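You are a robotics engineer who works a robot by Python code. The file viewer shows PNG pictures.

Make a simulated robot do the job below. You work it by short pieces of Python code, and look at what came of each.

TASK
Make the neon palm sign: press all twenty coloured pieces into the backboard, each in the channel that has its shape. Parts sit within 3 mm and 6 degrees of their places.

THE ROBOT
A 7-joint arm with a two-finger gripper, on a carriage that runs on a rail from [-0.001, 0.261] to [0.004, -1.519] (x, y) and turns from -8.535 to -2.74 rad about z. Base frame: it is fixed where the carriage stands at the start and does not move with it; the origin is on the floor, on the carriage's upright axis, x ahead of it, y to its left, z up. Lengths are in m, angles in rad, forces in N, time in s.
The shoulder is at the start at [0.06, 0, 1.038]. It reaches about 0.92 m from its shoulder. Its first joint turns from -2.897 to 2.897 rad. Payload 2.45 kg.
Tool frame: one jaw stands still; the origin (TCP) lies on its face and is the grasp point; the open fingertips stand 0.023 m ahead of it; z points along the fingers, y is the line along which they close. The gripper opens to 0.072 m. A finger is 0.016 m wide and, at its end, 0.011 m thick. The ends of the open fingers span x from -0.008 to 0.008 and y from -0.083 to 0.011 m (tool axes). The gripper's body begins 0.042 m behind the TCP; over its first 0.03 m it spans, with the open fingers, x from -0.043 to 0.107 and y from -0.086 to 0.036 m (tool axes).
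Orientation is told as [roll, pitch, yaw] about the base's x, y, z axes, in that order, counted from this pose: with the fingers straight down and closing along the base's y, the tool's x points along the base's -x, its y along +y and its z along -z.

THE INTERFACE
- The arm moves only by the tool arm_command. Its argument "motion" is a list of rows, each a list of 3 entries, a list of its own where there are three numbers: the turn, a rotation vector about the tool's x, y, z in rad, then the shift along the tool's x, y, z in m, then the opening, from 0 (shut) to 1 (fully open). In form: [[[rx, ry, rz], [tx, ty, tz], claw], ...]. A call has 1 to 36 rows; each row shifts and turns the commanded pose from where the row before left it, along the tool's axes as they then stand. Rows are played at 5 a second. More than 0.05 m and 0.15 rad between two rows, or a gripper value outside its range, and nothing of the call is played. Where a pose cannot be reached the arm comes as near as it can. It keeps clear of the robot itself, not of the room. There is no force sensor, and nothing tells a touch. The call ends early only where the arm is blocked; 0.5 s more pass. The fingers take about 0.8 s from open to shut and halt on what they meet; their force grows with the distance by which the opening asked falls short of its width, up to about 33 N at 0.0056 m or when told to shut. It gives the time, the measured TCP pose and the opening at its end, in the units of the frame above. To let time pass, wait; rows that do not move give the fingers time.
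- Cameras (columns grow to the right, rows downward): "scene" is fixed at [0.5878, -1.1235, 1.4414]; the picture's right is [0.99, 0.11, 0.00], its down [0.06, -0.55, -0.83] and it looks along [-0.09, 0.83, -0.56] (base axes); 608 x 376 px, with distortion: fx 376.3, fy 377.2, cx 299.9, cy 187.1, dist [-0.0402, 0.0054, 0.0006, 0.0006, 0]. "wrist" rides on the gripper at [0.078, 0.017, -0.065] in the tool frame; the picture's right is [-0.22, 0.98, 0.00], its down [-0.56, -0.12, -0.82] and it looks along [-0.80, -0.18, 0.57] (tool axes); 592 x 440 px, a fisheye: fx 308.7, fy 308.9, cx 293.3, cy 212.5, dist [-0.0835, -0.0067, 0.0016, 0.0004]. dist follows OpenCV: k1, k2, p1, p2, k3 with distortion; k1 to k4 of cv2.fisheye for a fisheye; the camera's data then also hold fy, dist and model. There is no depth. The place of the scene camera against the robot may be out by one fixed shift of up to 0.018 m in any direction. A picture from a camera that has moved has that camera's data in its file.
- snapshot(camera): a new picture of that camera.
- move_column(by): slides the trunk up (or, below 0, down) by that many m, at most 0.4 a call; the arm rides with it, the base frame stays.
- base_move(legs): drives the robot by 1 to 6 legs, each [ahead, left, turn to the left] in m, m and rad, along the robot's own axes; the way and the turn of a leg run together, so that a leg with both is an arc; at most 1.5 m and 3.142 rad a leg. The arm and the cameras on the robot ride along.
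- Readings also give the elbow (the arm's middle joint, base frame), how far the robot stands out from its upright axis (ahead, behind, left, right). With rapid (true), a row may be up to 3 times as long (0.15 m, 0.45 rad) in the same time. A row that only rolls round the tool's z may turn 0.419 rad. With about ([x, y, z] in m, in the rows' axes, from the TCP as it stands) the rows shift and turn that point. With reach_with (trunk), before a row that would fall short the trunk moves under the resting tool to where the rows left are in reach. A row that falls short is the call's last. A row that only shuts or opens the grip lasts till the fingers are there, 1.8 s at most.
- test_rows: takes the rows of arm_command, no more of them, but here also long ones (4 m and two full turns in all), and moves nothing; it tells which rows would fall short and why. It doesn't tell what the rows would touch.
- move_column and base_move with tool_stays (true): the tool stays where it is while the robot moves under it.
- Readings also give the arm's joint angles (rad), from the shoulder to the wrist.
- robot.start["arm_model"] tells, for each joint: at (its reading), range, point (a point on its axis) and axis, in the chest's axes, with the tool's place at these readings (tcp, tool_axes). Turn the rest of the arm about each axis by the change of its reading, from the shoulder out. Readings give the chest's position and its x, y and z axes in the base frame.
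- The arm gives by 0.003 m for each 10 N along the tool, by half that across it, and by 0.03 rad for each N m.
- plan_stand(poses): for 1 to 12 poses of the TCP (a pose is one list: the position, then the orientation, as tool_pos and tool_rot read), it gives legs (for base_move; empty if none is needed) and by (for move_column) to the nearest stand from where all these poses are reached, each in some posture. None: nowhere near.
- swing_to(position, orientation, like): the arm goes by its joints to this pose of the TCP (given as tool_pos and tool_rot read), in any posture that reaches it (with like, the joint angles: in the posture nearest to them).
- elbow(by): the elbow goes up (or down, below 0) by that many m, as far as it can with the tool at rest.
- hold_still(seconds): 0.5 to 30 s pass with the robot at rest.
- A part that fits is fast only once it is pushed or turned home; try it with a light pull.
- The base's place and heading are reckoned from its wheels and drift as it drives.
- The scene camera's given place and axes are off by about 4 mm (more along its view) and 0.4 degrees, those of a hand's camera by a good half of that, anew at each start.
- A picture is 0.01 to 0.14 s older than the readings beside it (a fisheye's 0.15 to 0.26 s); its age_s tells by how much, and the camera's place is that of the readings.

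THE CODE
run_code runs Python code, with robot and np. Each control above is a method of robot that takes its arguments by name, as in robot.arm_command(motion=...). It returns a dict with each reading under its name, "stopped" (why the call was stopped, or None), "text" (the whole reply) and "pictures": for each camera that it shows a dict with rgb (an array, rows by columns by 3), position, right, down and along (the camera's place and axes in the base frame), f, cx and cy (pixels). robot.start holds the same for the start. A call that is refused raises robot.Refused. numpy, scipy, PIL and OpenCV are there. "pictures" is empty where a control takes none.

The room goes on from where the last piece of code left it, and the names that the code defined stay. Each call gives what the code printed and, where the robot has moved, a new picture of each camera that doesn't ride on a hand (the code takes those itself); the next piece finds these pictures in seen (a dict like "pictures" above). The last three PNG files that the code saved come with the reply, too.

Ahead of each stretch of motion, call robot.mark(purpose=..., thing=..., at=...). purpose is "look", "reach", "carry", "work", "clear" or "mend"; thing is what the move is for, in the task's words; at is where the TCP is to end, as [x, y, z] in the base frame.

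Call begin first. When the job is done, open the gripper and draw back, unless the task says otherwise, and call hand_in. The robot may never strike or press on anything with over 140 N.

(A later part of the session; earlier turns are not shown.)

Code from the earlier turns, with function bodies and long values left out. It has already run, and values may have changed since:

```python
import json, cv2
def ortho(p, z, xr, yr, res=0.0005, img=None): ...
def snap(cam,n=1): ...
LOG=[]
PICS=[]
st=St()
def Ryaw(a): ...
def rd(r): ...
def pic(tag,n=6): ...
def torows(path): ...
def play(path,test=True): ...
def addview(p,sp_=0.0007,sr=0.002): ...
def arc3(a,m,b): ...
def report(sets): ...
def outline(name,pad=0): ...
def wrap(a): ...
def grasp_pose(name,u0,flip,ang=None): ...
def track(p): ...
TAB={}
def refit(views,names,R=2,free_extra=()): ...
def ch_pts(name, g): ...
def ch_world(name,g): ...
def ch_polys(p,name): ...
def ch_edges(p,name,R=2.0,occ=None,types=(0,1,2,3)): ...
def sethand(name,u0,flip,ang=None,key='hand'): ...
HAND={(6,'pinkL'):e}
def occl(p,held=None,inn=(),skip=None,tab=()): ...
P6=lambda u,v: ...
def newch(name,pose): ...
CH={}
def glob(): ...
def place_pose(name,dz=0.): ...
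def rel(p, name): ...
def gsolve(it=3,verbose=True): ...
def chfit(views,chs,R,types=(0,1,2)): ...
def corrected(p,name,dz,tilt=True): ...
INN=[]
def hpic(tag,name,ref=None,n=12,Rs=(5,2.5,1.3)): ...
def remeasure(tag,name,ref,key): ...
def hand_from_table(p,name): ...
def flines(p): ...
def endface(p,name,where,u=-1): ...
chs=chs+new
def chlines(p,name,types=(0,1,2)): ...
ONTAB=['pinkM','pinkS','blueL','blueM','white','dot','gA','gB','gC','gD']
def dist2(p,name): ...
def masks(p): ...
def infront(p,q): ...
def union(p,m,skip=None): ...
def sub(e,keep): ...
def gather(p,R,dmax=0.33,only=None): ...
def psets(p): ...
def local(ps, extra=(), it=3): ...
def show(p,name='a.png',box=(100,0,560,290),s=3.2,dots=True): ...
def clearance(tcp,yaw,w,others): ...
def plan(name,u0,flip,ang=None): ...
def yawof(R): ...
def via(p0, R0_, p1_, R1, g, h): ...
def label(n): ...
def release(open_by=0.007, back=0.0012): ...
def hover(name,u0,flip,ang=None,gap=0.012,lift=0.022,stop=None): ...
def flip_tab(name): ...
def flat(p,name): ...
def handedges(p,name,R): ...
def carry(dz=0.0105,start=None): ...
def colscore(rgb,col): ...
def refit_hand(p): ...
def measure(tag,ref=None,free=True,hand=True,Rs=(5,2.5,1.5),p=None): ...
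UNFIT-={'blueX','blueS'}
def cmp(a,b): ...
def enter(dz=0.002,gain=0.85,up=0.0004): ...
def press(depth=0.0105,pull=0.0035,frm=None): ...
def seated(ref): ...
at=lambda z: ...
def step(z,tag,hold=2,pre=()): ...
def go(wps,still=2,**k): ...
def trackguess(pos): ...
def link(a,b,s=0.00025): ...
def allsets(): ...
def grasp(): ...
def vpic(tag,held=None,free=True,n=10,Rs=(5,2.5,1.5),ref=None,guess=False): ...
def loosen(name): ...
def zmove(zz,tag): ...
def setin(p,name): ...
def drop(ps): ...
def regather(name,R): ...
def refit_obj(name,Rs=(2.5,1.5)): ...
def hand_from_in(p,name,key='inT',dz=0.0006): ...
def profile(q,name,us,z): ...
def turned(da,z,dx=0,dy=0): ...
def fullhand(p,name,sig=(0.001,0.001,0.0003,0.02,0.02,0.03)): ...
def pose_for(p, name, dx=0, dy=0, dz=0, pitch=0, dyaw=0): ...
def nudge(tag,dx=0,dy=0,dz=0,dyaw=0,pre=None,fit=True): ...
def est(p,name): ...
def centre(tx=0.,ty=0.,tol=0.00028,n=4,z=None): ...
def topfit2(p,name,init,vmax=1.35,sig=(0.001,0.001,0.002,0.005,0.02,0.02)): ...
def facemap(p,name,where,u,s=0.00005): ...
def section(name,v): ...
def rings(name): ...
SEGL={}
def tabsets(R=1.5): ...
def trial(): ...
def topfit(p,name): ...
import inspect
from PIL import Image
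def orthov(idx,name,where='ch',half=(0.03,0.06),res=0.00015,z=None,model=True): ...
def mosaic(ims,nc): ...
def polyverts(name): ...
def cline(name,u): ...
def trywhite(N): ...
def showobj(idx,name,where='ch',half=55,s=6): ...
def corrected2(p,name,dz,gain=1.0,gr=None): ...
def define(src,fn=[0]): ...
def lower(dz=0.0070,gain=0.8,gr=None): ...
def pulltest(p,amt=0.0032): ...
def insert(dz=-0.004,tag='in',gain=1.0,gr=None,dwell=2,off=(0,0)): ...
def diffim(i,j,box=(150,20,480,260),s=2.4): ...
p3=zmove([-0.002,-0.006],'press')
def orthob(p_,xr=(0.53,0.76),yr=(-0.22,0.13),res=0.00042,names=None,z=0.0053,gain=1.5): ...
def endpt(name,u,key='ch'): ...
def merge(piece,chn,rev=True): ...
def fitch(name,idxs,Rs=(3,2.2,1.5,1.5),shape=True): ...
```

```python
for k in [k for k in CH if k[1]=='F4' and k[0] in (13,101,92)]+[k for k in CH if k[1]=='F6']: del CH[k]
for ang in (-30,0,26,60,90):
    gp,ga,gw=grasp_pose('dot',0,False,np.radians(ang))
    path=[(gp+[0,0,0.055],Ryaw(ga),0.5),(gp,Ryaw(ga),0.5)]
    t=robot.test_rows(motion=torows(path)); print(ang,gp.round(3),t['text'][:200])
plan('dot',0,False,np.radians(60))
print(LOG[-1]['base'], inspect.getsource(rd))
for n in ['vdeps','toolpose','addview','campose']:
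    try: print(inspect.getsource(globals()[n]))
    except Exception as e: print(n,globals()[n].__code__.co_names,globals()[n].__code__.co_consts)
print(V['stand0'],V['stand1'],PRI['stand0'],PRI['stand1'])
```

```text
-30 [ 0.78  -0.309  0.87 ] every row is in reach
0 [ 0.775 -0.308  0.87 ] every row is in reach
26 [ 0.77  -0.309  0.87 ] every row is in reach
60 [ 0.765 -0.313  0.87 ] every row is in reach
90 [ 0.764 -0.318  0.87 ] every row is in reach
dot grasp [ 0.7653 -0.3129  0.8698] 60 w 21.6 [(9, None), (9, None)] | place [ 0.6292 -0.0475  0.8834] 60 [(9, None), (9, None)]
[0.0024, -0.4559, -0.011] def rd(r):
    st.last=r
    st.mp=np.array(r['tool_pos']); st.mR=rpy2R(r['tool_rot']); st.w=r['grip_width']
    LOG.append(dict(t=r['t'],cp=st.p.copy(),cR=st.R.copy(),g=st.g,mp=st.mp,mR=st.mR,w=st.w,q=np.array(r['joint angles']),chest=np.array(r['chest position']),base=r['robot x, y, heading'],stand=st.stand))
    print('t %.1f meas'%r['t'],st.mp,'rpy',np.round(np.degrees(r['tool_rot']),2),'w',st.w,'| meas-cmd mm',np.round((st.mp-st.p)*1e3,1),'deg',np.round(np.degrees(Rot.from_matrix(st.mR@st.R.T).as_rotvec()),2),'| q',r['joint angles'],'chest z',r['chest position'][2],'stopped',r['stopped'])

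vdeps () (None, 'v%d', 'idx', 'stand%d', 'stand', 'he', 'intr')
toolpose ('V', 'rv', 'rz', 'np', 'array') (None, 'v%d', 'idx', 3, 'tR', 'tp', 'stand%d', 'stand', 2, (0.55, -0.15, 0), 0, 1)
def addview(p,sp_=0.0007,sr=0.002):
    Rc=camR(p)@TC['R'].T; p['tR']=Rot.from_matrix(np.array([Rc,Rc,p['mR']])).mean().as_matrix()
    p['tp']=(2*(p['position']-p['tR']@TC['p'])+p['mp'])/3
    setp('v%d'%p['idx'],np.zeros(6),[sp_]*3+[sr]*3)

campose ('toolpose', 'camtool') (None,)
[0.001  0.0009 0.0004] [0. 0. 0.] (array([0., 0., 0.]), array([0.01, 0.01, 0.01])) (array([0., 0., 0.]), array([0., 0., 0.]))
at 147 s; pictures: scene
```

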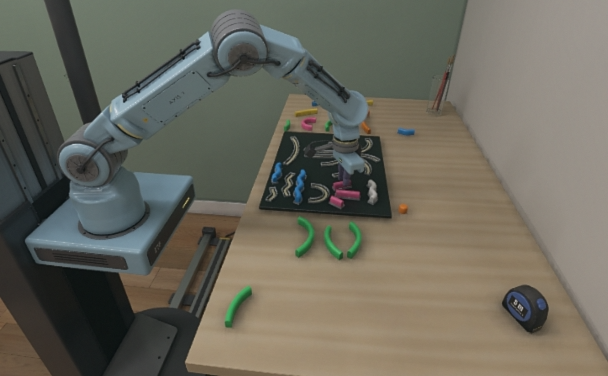

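```python
print(label('dot'))
p=hover('dot',0,False,np.radians(60)); show(p)
```

```text
orange coconut piece
t 149.8 meas [ 0.7629 -0.3121  0.893 ] rpy [ 0.06 -0.06 59.99] w 0.0327 | meas-cmd mm [-1.2 -1.1  0.4] deg [ 0.08  0.02 -0.01] | q [-0.096, 1.257, 0.417, 0.639, -0.864, 1.546, -1.161] chest z 1.0364 stopped None
(102, 'dot', 69, -0.06, 0.25) (102, 'pinkL', 13, -0.01, 0.06) (102, 'white', 44, -0.14, 0.16) (102, 'F1', 30, -0.02, 0.1) (102, 'F2', 91, 0.07, 0.21) (102, 'F3', 132, -0.14, 0.53) (102, 'pinkL', 15, 0.13, 0.2) (102, 'pinkM', 5, 0.05, 0.11) (102, 'white', 66, -0.02, 0.26) 
tool - grasp [-1.8687  1.9663 23.838 ] yaw -0.11 track [-1.4794 -2.5257  1.059 ]
at 150 s; pictures: scene, a.png
```

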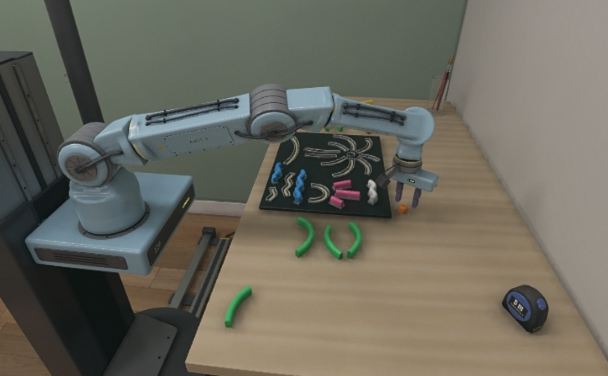

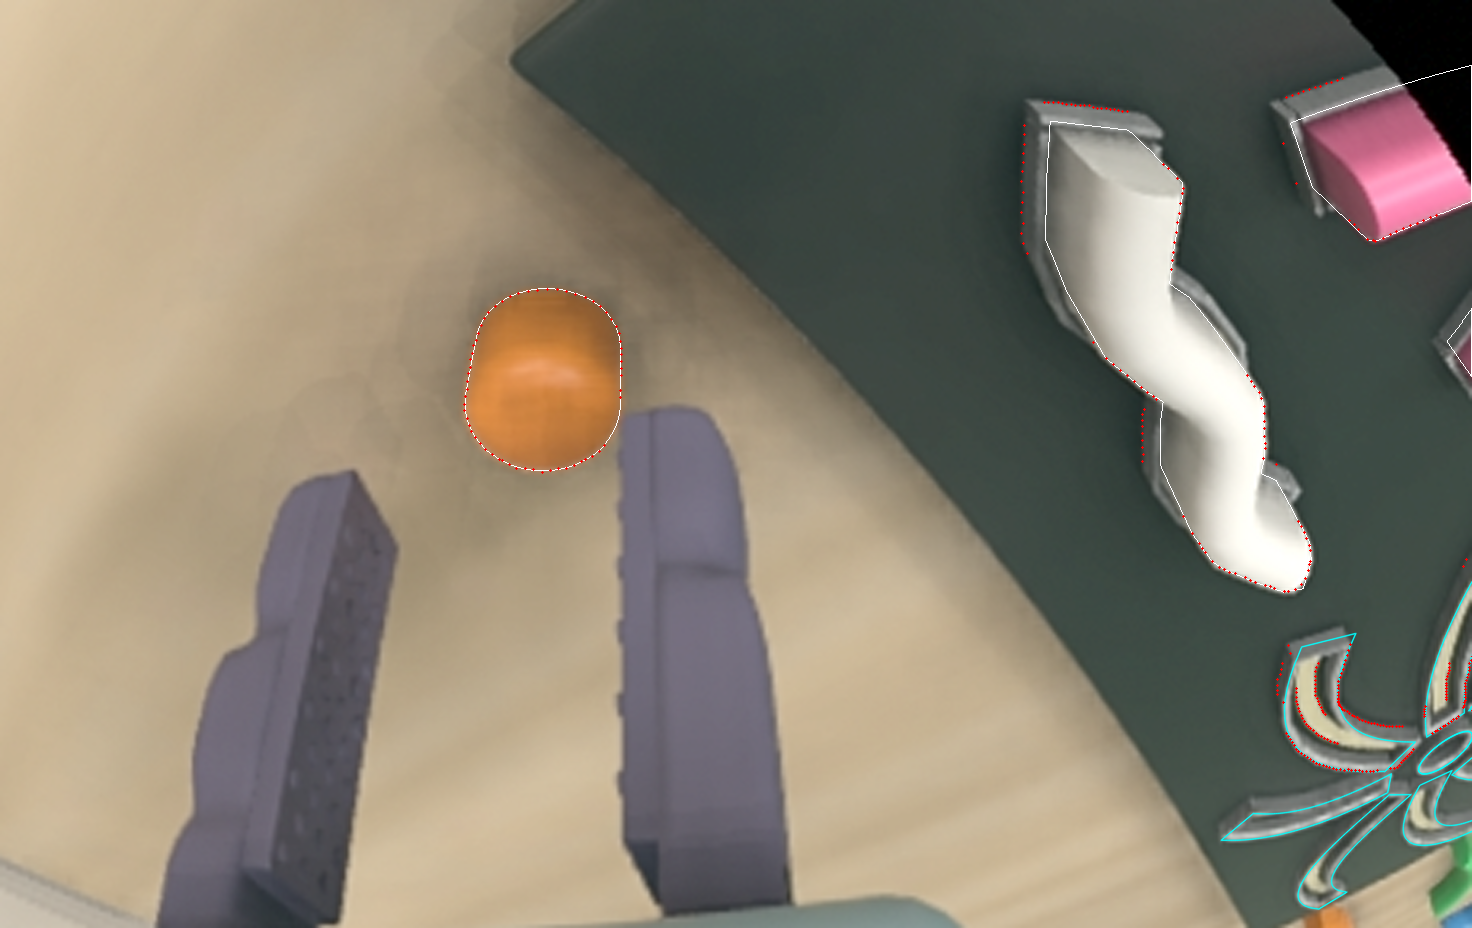

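```python
q=grasp(); show(q); print(V['sh_dot'])
```

```text
t 151.5 meas [ 0.7666 -0.3113  0.8698] rpy [-0.29 -0.34 59.99] w 0.0198 | meas-cmd mm [ 0.4 -1.3  1. ] deg [ 0.07 -0.16 -0.13] | q [-0.101, 1.297, 0.417, 0.627, -0.857, 1.501, -1.141] chest z 1.0364 stopped None
(103, 'pinkL', 16, -0.02, 0.1) (103, 'white', 47, -0.03, 0.09) (103, 'F1', 19, 0.02, 0.1) (103, 'F2', 62, -0.01, 0.11) (103, 'F3', 128, -0.07, 0.45) (103, 'F4', 57, 0.01, 0.23) (103, 'pinkL', 7, -0.12, 0.29) (103, 'white', 66, -0.06, 0.23) (103, 'flat', 4, 0.0, 0.0) (103, 'dot', 39, -0.01, 0.33) (103, 'link', 6, -0.01, 1.62) 
hand [   -1.6369   -10.7877   -30.3221     3.4138     4.8343 -1047.1976] sd [0.1644 0.0964 0.1778 5.5895 5.7563 0.    ] planned [    0.       -11.3069   -31.         0.         0.     -1047.1976]
[0.0108 0.0139 0.0196]
at 152 s; pictures: scene, a.png
```

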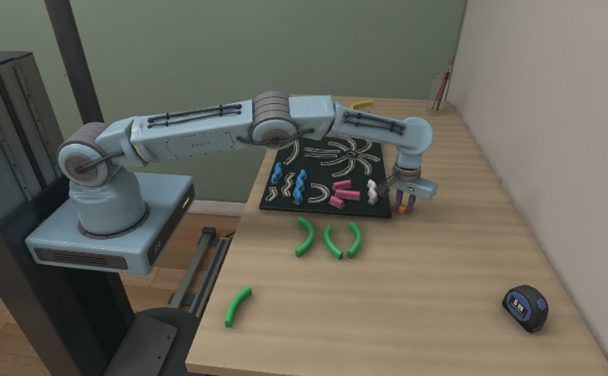

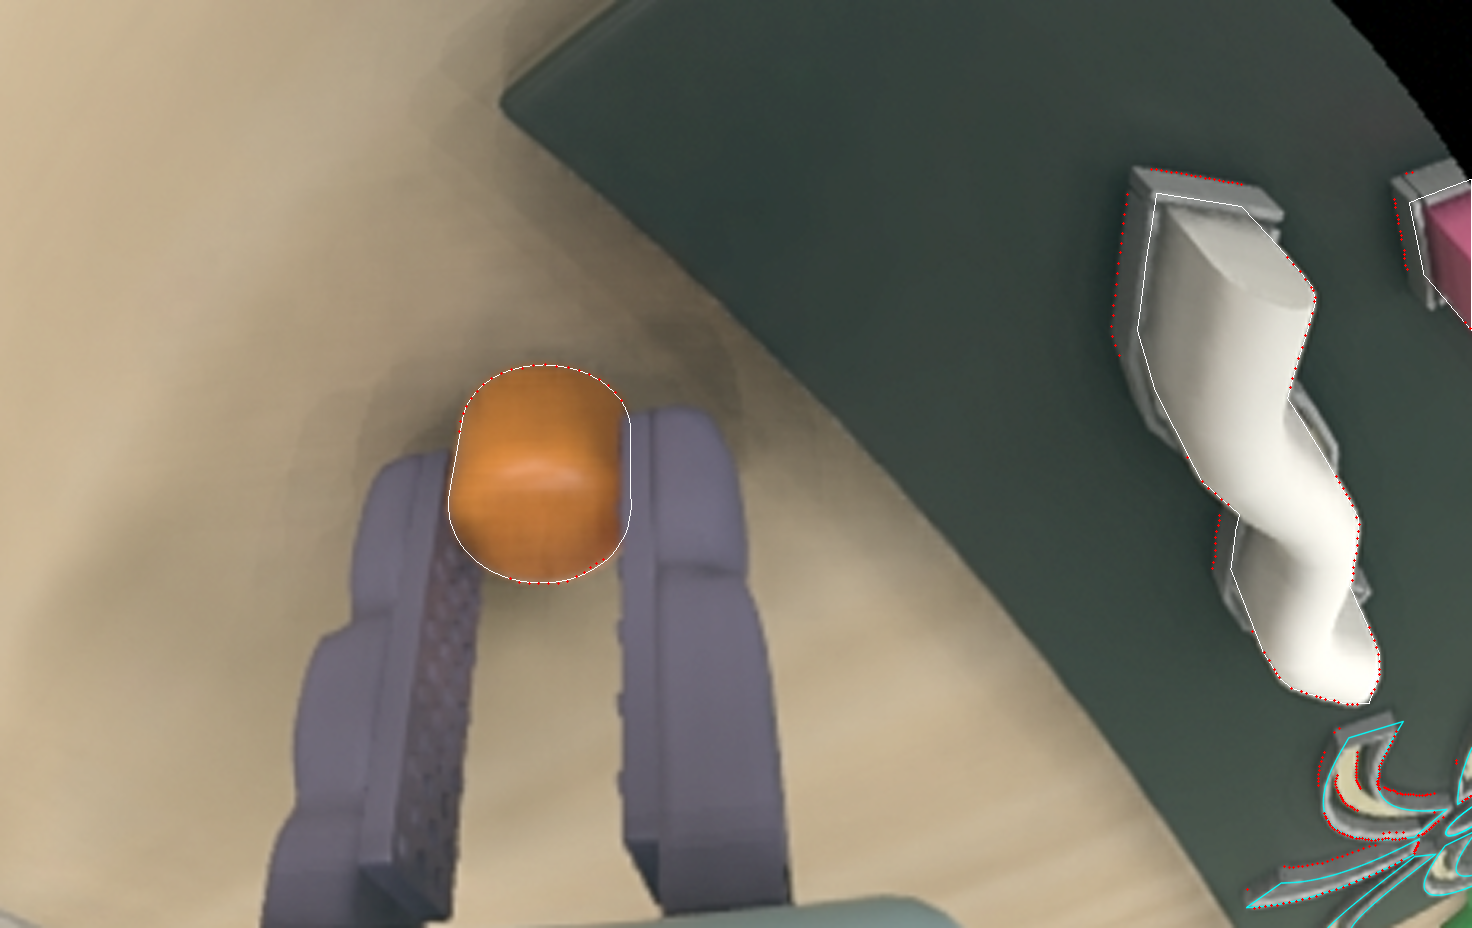

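```python
def basemove(dy):
    b0=np.array(LOG[-1]['base']); r=robot.base_move(legs=[[0.,dy,0.]]); b1=np.array(r['robot x, y, heading']); st.stand+=1; setp('stand%d'%st.stand,np.zeros(3),[0.005,0.005,0.005])
    st.p=st.p+[b1[0]-b0[0],b1[1]-b0[1],0]; rd(r); print(b0,b1); return r
robot.mark(purpose='carry',thing=label('dot'),at=place_pose('dot',0.001)[0].round(4).tolist())
go([(st.p+[0,0,0.022],None,None,0.02),(st.p+[-0.025,0.005,0.056],None,None,0.03),((0.68,-0.295,0.927),None,None)],still=0)
r=basemove(0.205); print(r['text'])
```

```text
t 153.2 meas [ 0.6791 -0.2968  0.9267] rpy [-0.29 -0.34 59.99] w 0.0198 | meas-cmd mm [-0.9 -1.8 -0.3] deg [ 0.07 -0.16 -0.13] | q [-0.003, 0.97, 0.51, 1.237, -0.824, 1.23, -0.833] chest z 1.0385 stopped None
t 155.0 meas [ 0.6798 -0.0928  0.9266] rpy [-0.34 -0.29 59.93] w 0.0198 | meas-cmd mm [ 2.3 -2.1 -0.4] deg [-0.01 -0.18 -0.18] | q [-0.003, 0.97, 0.51, 1.237, -0.824, 1.23, -0.833] chest z 1.038 stopped None
[ 0.0023 -0.4559 -0.011 ] [-0.0002 -0.2516 -0.009 ]
t: 155.0
tool_pos: [0.6798, -0.0928, 0.9266]
tool_rot: [-0.006, -0.005, 1.046]
grip_width: 0.0198
joint angles: [-0.003, 0.97, 0.51, 1.237, -0.824, 1.23, -0.833]
elbow: [0.4153, -0.2345, 1.2393]
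trunk travel left (down, up): [-0.521, 0.069]
robot x, y, heading: [-0.0002, -0.2516, -0.009]
stands out: [0.755, 0.228, 0.723, 1.48]
chest position: [0.0006, -0.2508, 1.038]
chest axes: [[0.9999, -0.0115, -0.0001], [0.0115, 0.9999, 0.0], [0.0001, 0.0, 1.0]]
at 155 s; pictures: scene
```

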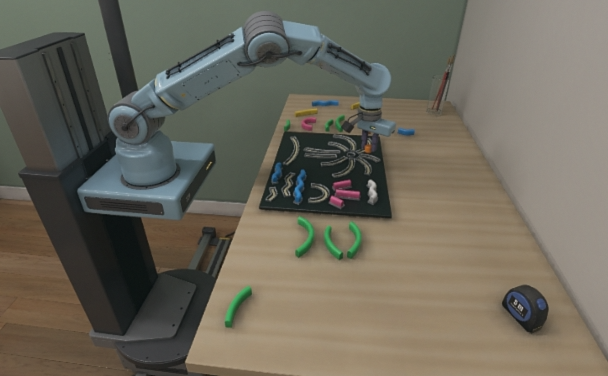

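```python
st.p=np.array([0.6795,-0.0905,0.927]); LOG[-1]['cp']=st.p.copy()
UNFIT-= {'F1','F2'}
def register(tag,held):
    p=pic(tag,12); addview(p,0.0012); k='v%d'%p['idx']; p.update(held=held,inn=tuple(x for x in INN if x!=held),tab=tuple(x for x in ONTAB if x!=held),free=True)
    for R in (8,5,2.5,1.5):
        ss=[e for e in gather(p,R) if e['name'] not in UNFIT]; solve(ss,[k,'stand%d'%st.stand],3)
    report(psets(p)); print(V['stand%d'%st.stand]*1e3,V[k]*1e3,track(p)[0]*1e3); return p
p=register('way_dot','dot'); show(p,box=(100,0,592,320),s=3.2)
```

```text
(104, 'dot', 39, -0.48, 0.58) (104, 'F1', 96, -0.03, 0.19) (104, 'F2', 125, 0.04, 0.25) (104, 'F3', 284, -0.03, 0.28) (104, 'F4', 67, -0.06, 0.22) (104, 'F5', 219, 0.03, 0.52) (104, 'F6', 201, 0.05, 0.52) (104, 'F7', 156, 0.05, 0.36) (104, 'T1', 116, 0.29, 0.59) (104, 'T2', 69, 0.07, 0.12) 
[-0.135  -1.8472  0.8524] [-0.0079 -0.1064 -0.0788 -1.2073 -0.2738  0.1733] [-0.5091 -4.0943 -0.2987]
at 155 s; pictures: a.png
```

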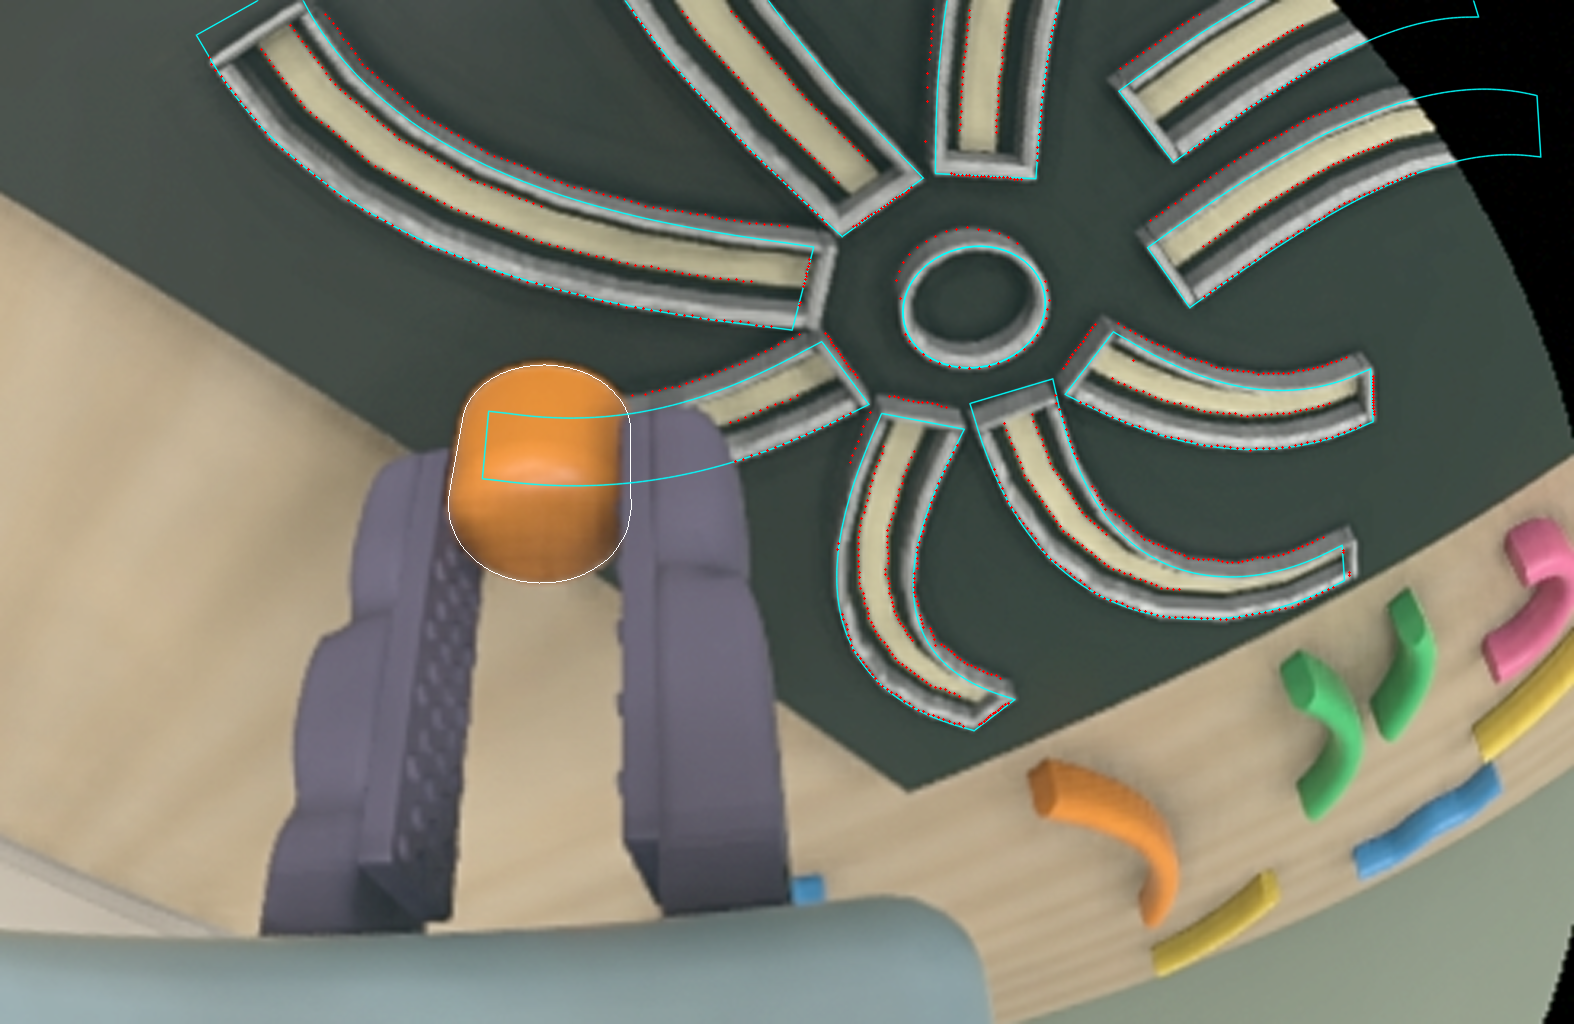

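```python
def slide(name,ds):
    L=V['sh_'+name][0]; u=np.linspace(-0.8,0.8,21); B=np.array([endpt(name,x+2*ds/L)[0] for x in u]); c,_=cline(name,u); A=c-c.mean(0); B0=B-B.mean(0)
    a=np.arctan2((A[:,0]*B0[:,1]-A[:,1]*B0[:,0]).sum(),(A*B0).sum()); t=B.mean(0)-rz(a)[:2,:2]@c.mean(0); setp('ch_'+name,[t[0],t[1],a],[0.02,0.02,0.3])
slide('F3',-0.0045); slide('F6',0.0055)
for n in ('F3','F6','F5','F7','T1','F4'):
    for k in [k for k in CH if k[1]==n]: del CH[k]
    fitch(n,[104],Rs=(3,2.2,1.5),shape=n not in ('T1','F4')); fitch(n,[104,6,7,83,90,97,102,103],Rs=(1.8,1.5,1.5))
s=open('vis.py').read(); i=s.find('def ch_world'); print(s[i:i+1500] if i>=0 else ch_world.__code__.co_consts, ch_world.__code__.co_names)
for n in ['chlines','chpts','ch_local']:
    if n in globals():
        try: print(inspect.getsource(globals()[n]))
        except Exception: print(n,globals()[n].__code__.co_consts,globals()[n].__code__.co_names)
show(p,box=(100,0,592,320),s=3.2);
```

```text
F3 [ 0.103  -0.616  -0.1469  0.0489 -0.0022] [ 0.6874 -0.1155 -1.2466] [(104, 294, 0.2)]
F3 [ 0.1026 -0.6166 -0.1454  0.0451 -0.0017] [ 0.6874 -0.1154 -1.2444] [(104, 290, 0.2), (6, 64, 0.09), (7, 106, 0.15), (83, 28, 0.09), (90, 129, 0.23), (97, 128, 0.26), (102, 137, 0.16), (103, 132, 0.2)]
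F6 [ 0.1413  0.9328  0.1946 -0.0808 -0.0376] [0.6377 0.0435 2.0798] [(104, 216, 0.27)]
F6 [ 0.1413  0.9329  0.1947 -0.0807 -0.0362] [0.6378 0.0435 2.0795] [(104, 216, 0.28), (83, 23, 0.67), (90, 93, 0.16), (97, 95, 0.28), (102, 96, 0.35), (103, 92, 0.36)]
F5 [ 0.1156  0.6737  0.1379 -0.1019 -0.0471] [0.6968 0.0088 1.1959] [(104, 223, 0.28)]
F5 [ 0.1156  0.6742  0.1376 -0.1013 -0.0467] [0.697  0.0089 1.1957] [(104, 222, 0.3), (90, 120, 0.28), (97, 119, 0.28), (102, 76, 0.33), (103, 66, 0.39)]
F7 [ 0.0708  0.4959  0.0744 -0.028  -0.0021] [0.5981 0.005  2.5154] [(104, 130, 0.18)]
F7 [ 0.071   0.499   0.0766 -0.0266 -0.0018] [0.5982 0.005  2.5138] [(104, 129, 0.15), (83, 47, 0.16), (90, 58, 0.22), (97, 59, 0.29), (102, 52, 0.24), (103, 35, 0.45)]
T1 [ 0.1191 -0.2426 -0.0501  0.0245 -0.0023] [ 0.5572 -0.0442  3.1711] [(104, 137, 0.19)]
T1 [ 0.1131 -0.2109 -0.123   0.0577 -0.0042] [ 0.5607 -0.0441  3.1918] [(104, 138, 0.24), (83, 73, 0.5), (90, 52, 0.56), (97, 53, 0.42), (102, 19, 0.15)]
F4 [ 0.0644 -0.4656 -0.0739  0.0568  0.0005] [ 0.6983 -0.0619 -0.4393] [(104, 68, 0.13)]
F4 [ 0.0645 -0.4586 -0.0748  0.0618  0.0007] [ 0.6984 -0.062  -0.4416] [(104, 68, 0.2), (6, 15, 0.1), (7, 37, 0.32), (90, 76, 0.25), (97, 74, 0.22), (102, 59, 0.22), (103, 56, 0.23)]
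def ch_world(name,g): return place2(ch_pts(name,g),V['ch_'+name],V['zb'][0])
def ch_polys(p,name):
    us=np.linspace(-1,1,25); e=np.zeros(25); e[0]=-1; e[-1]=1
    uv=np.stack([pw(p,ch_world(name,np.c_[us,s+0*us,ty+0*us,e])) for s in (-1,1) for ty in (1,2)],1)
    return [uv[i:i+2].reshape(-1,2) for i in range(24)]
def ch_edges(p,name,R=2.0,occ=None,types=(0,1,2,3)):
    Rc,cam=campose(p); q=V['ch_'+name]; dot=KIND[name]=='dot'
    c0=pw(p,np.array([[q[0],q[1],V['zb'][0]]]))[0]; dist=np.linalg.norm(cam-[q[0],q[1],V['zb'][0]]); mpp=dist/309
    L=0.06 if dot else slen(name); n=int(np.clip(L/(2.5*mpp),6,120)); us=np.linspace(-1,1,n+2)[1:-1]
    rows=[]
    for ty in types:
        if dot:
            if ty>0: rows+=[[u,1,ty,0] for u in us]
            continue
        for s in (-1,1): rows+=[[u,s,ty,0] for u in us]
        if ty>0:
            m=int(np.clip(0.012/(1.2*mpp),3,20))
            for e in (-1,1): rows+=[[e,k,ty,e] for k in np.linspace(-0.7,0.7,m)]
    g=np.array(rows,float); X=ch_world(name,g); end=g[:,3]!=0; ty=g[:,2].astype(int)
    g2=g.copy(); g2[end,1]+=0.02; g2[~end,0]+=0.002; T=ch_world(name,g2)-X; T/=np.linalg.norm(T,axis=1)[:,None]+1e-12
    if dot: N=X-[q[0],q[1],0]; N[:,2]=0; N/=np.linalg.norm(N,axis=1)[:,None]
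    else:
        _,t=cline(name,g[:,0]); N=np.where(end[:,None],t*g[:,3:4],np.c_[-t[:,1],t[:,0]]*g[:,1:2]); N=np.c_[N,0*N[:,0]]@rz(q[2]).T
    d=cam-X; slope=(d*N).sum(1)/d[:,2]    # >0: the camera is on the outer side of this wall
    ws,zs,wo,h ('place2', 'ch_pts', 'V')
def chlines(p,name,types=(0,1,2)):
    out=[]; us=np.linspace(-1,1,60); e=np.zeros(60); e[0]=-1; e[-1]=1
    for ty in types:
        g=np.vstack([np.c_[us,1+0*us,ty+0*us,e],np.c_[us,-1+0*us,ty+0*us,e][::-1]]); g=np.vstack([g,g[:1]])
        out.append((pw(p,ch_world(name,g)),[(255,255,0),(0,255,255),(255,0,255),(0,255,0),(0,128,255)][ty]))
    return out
at 155 s; pictures: a.png
```

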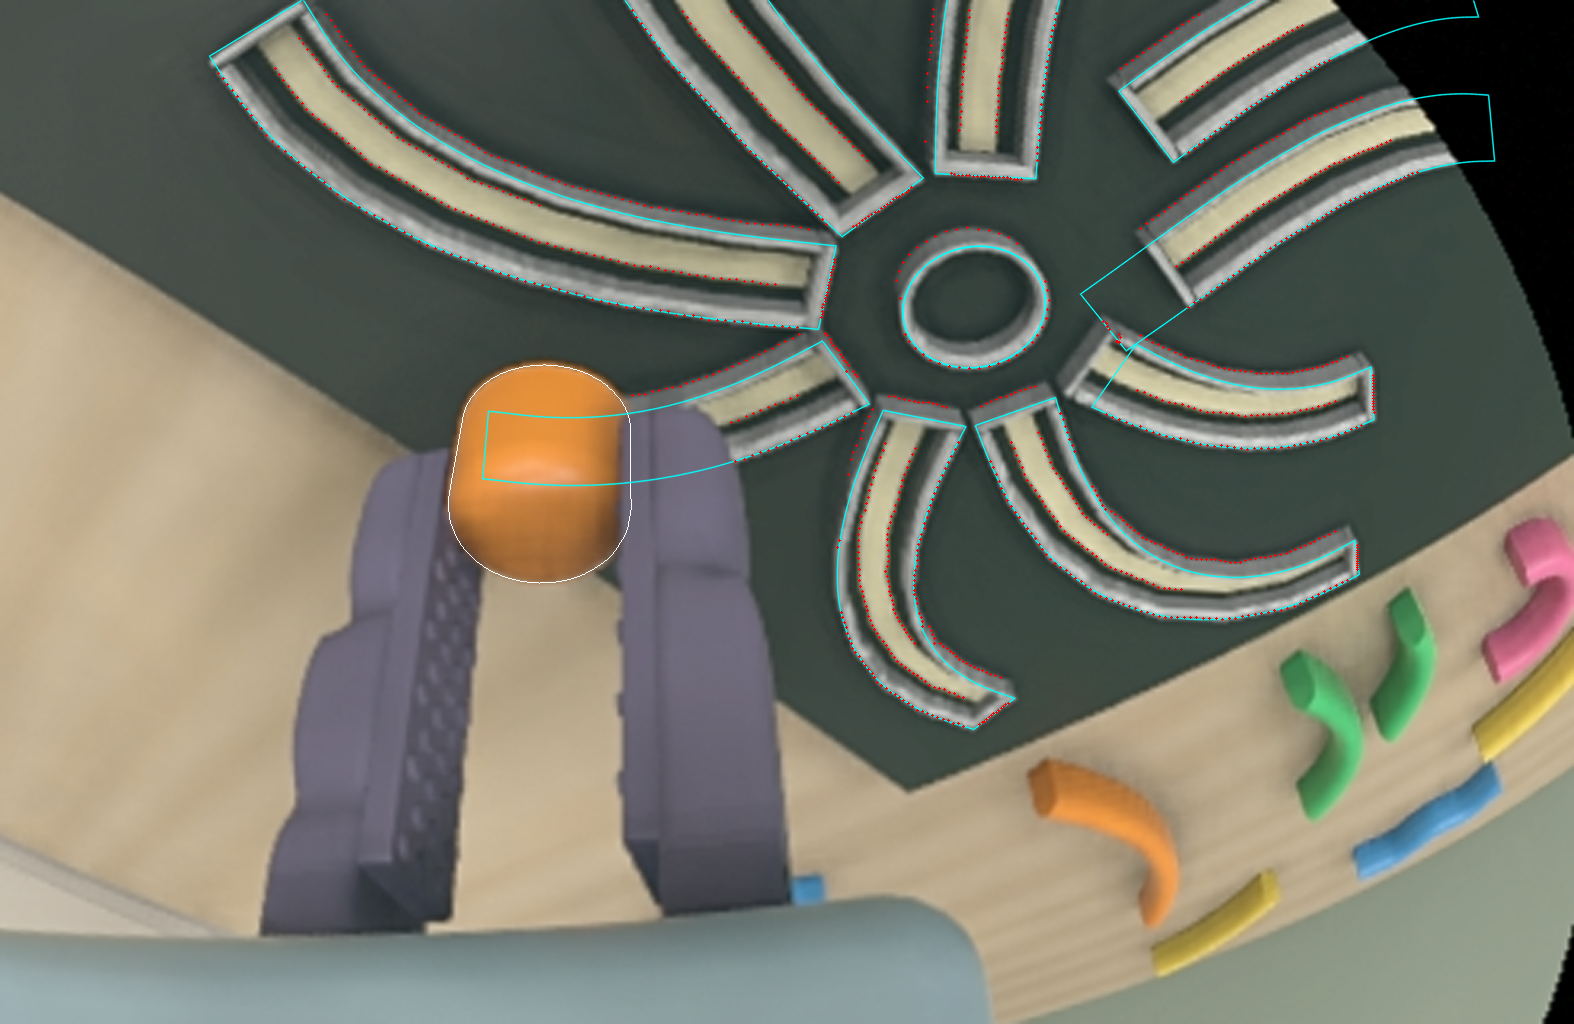

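```python
i=s.find('def ch_pts'); print(s[i:i+900]); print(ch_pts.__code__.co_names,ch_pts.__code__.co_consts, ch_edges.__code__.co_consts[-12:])
setp('sh_F7',[0.0776,0.5267,0.1022,-0.0143,-0.0004],[0.01,0.2,0.1,0.08,0.03]); setp('ch_F7',[0.6011,0.0031,2.4597],[0.02,0.02,0.3])
setp('sh_T1',[0.1191,-0.2426,-0.0501,0.0245,-0.0023],[0.01,0.2,0.1,0.05,0.03]); setp('ch_T1',[0.5412,-0.0437,3.1105],[0.02,0.02,0.3])
for n in ('F7','T1'):
    for k in [k for k in CH if k[1]==n]: del CH[k]
    fitch(n,[104],Rs=(1.5,1.5),shape=False); fitch(n,[104,41,83,90,97,102],Rs=(1.5,1.5))
Image.fromarray(mosaic([show(p,None,box=(330,0,592,220),s=3.4),show(PICS[41],None,box=(30,0,292,220),s=3.4)],2)).save('a.png')
```

```text
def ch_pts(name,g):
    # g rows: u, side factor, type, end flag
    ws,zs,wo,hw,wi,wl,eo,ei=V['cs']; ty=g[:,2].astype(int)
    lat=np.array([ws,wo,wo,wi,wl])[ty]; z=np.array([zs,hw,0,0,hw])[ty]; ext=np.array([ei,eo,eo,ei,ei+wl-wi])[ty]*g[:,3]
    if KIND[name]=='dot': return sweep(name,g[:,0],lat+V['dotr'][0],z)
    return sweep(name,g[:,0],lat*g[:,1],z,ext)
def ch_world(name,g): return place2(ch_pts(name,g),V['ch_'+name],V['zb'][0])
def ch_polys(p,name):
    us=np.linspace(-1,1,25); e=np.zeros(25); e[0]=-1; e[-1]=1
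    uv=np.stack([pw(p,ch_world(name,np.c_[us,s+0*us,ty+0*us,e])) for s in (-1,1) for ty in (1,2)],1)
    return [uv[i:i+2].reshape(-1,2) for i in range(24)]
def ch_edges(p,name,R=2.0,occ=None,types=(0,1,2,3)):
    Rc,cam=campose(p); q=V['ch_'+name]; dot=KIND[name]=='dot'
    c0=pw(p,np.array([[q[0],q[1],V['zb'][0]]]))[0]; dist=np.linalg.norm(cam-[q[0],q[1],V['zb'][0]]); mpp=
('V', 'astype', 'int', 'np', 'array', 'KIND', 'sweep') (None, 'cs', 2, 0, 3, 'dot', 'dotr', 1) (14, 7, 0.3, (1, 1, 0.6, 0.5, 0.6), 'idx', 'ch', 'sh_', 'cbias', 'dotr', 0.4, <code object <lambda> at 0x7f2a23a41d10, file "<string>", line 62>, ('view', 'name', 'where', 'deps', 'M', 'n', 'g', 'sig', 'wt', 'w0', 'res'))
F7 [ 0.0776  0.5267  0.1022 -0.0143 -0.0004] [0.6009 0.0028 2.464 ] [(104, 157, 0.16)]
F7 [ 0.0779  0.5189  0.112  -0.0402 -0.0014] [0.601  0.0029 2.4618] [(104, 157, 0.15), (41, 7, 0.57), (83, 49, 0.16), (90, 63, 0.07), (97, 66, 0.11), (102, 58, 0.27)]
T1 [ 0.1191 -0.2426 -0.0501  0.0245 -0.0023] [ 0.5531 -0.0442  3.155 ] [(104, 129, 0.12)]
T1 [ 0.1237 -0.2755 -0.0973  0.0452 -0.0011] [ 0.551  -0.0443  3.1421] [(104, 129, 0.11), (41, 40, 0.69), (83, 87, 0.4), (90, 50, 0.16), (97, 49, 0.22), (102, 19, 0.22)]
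at 155 s; pictures: a.png
```

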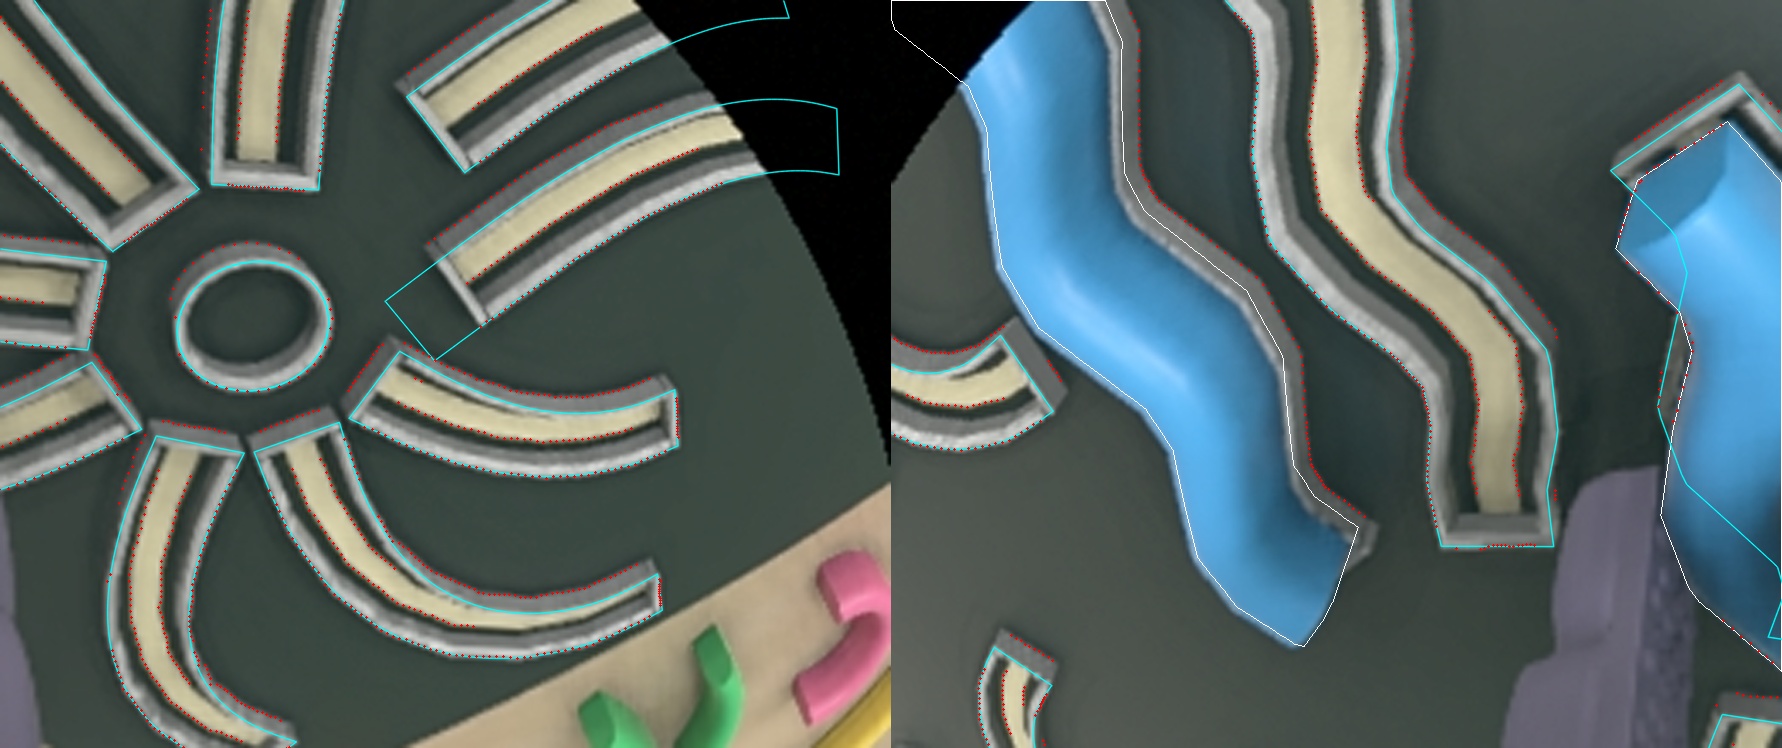

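```python
setp('sh_T1',[0.1191,-0.2426,-0.0501,0.0245,-0.0023],[0.01,0.2,0.1,0.05,0.03]); setp('ch_T1',[0.5412,-0.0437,3.1105],[0.02,0.02,0.3])
for k in [k for k in CH if k[1] in ('T1','isl')]: del CH[k]
for n in ('T1','isl'): chs.remove(n)
setp('dotr',[0.0048],[0.002])
for R in (2,1.5,1.5):
    for i in (90,91,97,98,102,104):
        e=ch_edges(PICS[i],'dot',R,union(PICS[i],masks(PICS[i])),(1,2))
        if e: CH[(i,'dot')]=e
    solve([e for k,e in CH.items() if k[1]=='dot' and e],['ch_dot','dotr'],3)
print(V['dotr'],V['ch_dot'],[(k[0],len(e['M']),round(float(e['res']().std()),2)) for k,e in CH.items() if k[1]=='dot' and e])
UNFIT-={'F3','F5','F6','F7','F4','T2'}
gsolve(3); gather(p,1.5); gsolve(2); report(psets(p)); print(V['dotr'],V['ch_dot'],V['stand2'],track(p))
p=carry(0.0095); show(p)
```

```text
[0.0049] [ 0.6384 -0.053   0.    ] [(92, 22, 0.53), (101, 28, 0.21), (90, 28, 0.18), (91, 28, 0.17), (97, 28, 0.11), (98, 26, 0.24), (104, 39, 0.13), (102, 16, 0.47)]
it 0 n 41287 mad 0.182
it 1 n 41287 mad 0.169
it 2 n 41287 mad 0.168
it 0 n 41288 mad 0.167
it 1 n 41288 mad 0.167
(104, 'dot', 39, -0.09, 0.15) (104, 'F1', 96, -0.02, 0.16) (104, 'F2', 125, 0.03, 0.23) (104, 'F3', 292, -0.05, 0.21) (104, 'F4', 67, -0.03, 0.12) (104, 'F5', 223, -0.05, 0.26) (104, 'F6', 216, -0.04, 0.24) (104, 'F7', 157, -0.04, 0.15) (104, 'T2', 68, -0.02, 0.07) 
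[0.0049] [ 0.6387 -0.0525  0.    ] [ 0.0001 -0.0016 -0.0009] (array([-0.0002, -0.004 , -0.0001]), array([ 0.    , -0.0016, -0.0054]))
t 156.5 meas [ 0.6313 -0.0421  0.8889] rpy [-0.34 -0.29 59.93] w 0.0198 | meas-cmd mm [ 0.9 -0.4 -3. ] deg [ 0.09 -0.13 -0.07] | q [-0.08, 0.953, 0.499, 1.419, -0.806, 1.049, -0.609] chest z 1.0377 stopped None
in-hand change [ 0.2  0.  -0.2 -0.5  0.1  0. ]
(105, 'dot', 26, -0.03, 0.11) (105, 'dot', 39, -0.15, 0.22) 
piece in channel mm [0.09 3.52 6.52] deg [ 0.06 -0.01 -0.14] track [-0.1 -0.5 -2.8] hand [   -1.7   -10.7   -30.3     2.6     4.8 -1047.2] n 1264
at 157 s; pictures: scene, a.png
```

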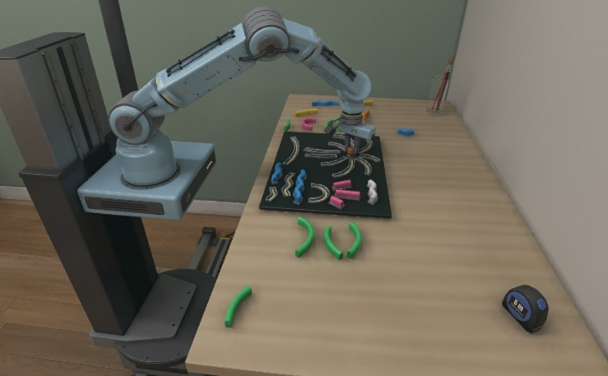

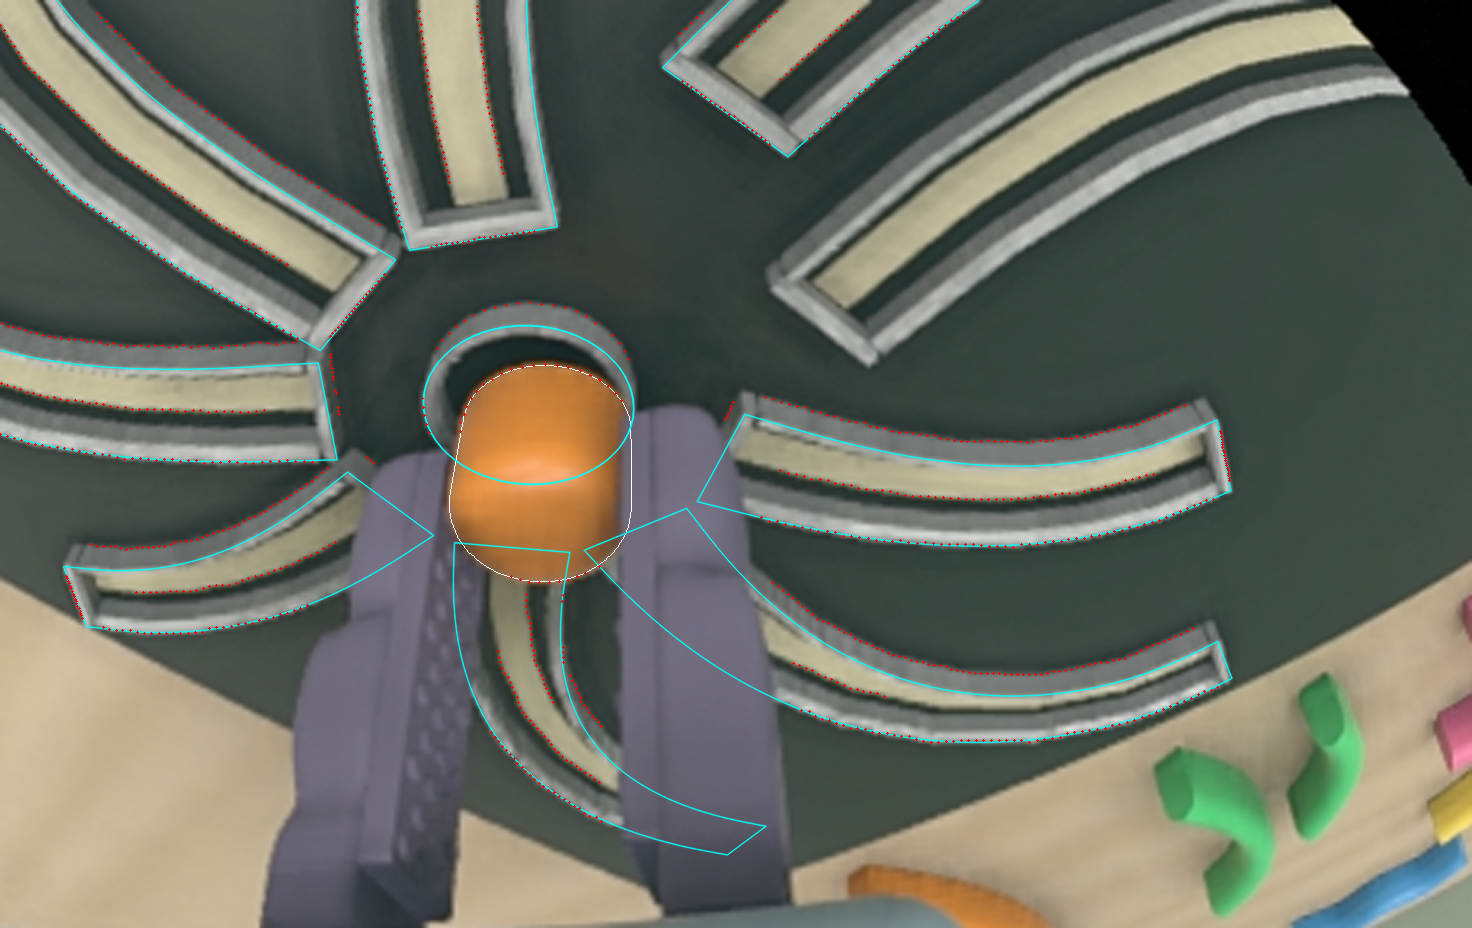

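```python
def shift(gain=0.7,dz=0.,gr=0.7,tag='adj'):
    name=st.cur['name']; p=st.cur['pl']; t,R=corrected2(p,name,0.,gain,gr); t[2]=st.p[2]+dz
    play([(t,R,0.)]*3); return measure(tag,ref=p,Rs=(4,2.2,1.5))
p=shift(0.65,gr=0.)
```

```text
t 157.2 meas [ 0.6315 -0.0456  0.8918] rpy [-0.34 -0.29 59.93] w 0.0198 | meas-cmd mm [ 1.1 -1.6 -0.1] deg [ 0.09 -0.13 -0.07] | q [-0.075, 0.949, 0.499, 1.421, -0.805, 1.049, -0.614] chest z 1.0377 stopped None
in-hand change [ 0.   0.  -0.   0.1  0.1  0. ]
(106, 'dot', 26, -0.03, 0.1) (106, 'dot', 38, -0.14, 0.24) 
piece in channel mm [0.5  1.4  7.37] deg [ 0.07 -0.03 -0.15] track [ 0.3 -0.4 -2. ] hand [   -1.7   -10.6   -30.3     2.7     4.9 -1047.2] n 1301
at 157 s; pictures: scene
```

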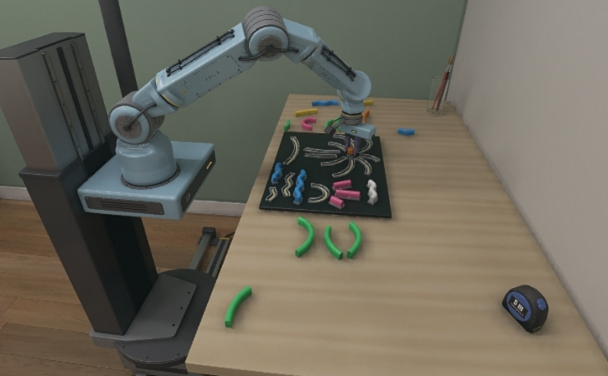

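```python
p=shift(0.85,gr=0.)
```

```text
t 157.9 meas [ 0.6293 -0.0467  0.8896] rpy [-0.34 -0.29 59.93] w 0.0198 | meas-cmd mm [-0.7 -1.6 -2.3] deg [ 0.09 -0.13 -0.07] | q [-0.072, 0.946, 0.499, 1.431, -0.803, 1.042, -0.611] chest z 1.0377 stopped None
in-hand change [ 0.  -0.  -0.   0.3 -0.   0. ]
(107, 'dot', 23, -0.03, 0.12) (107, 'dot', 34, -0.12, 0.21) 
piece in channel mm [-1.06 -0.71  7.05] deg [ 0.06 -0.02 -0.12] track [-0.8 -1.3 -2.3] hand [   -1.7   -10.7   -30.3     3.      4.8 -1047.2] n 1317
at 158 s; pictures: scene
```

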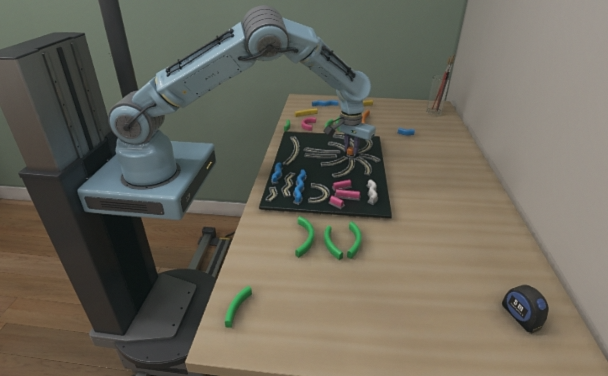

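```python
def insert(dz=-0.003,tag='in',gain=1.0,gr=None,dwell=2,off=(0,0),tz=-0.0006):
    name=st.cur['name']; p=st.cur['pl']; t,R=corrected2(p,name,0.,gain,gr); t=t+rz(V['ch_'+name][2])@[off[0]/1e3,off[1]/1e3,0]
    zc=st.p[2]-t[2]; dzt=track(p)[0][2]-tz; t[2]+=dzt   # seat for the usual tracking error in height
    st.seat=t.copy(); st.Rs=R
    robot.mark(purpose='work',thing=label(name),at=place_pose(name,0.001)[0].round(4).tolist())
    zz=([max(0.0078,zc-0.002)] if zc>0.0085 else [])+[min(zc,0.0068)]; zz=[z-dzt for z in zz]+[0.004,0.0008]+([dz/2] if dz<-0.005 else [])+[dz]
    play([(t+[0,0,z],R,0.) for z in zz+[dz]*dwell])
    return measure(tag,ref=p,free=False,hand=False,Rs=(3,1.5))
p=insert(dz=-0.003,gain=0.72,gr=0.); topfit(p,'dot'); show(p)
```

```text
t 159.2 meas [ 0.6312 -0.0447  0.883 ] rpy [-0.52 -0.46 59.99] w 0.0198 | meas-cmd mm [ 0.5 -0.1  2.8] deg [ 0.16 -0.37 -0.01] | q [-0.075, 0.958, 0.494, 1.428, -0.806, 1.026, -0.602] chest z 1.0378 stopped None
(108, 'dot', 21, -0.0, 0.08) 
piece in channel mm [0.52 0.09 0.5 ] deg [ 0.09 -0.29 -0.06] track [-0.2 -1.1  2.9] hand [   -1.7   -10.7   -30.3     3.      4.8 -1047.2] n 1310
108 in_dot [ 0.47  0.2   0.63  1.57 -5.28 -0.98] sd [ 0.7  0.7  0.8  5.  19.9  0. ] n 8 res -0.0 0.18
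        +end z 0.7 -end z 0.6  +end y 0.19 -end y 0.21
at 159 s; pictures: scene, a.png
```

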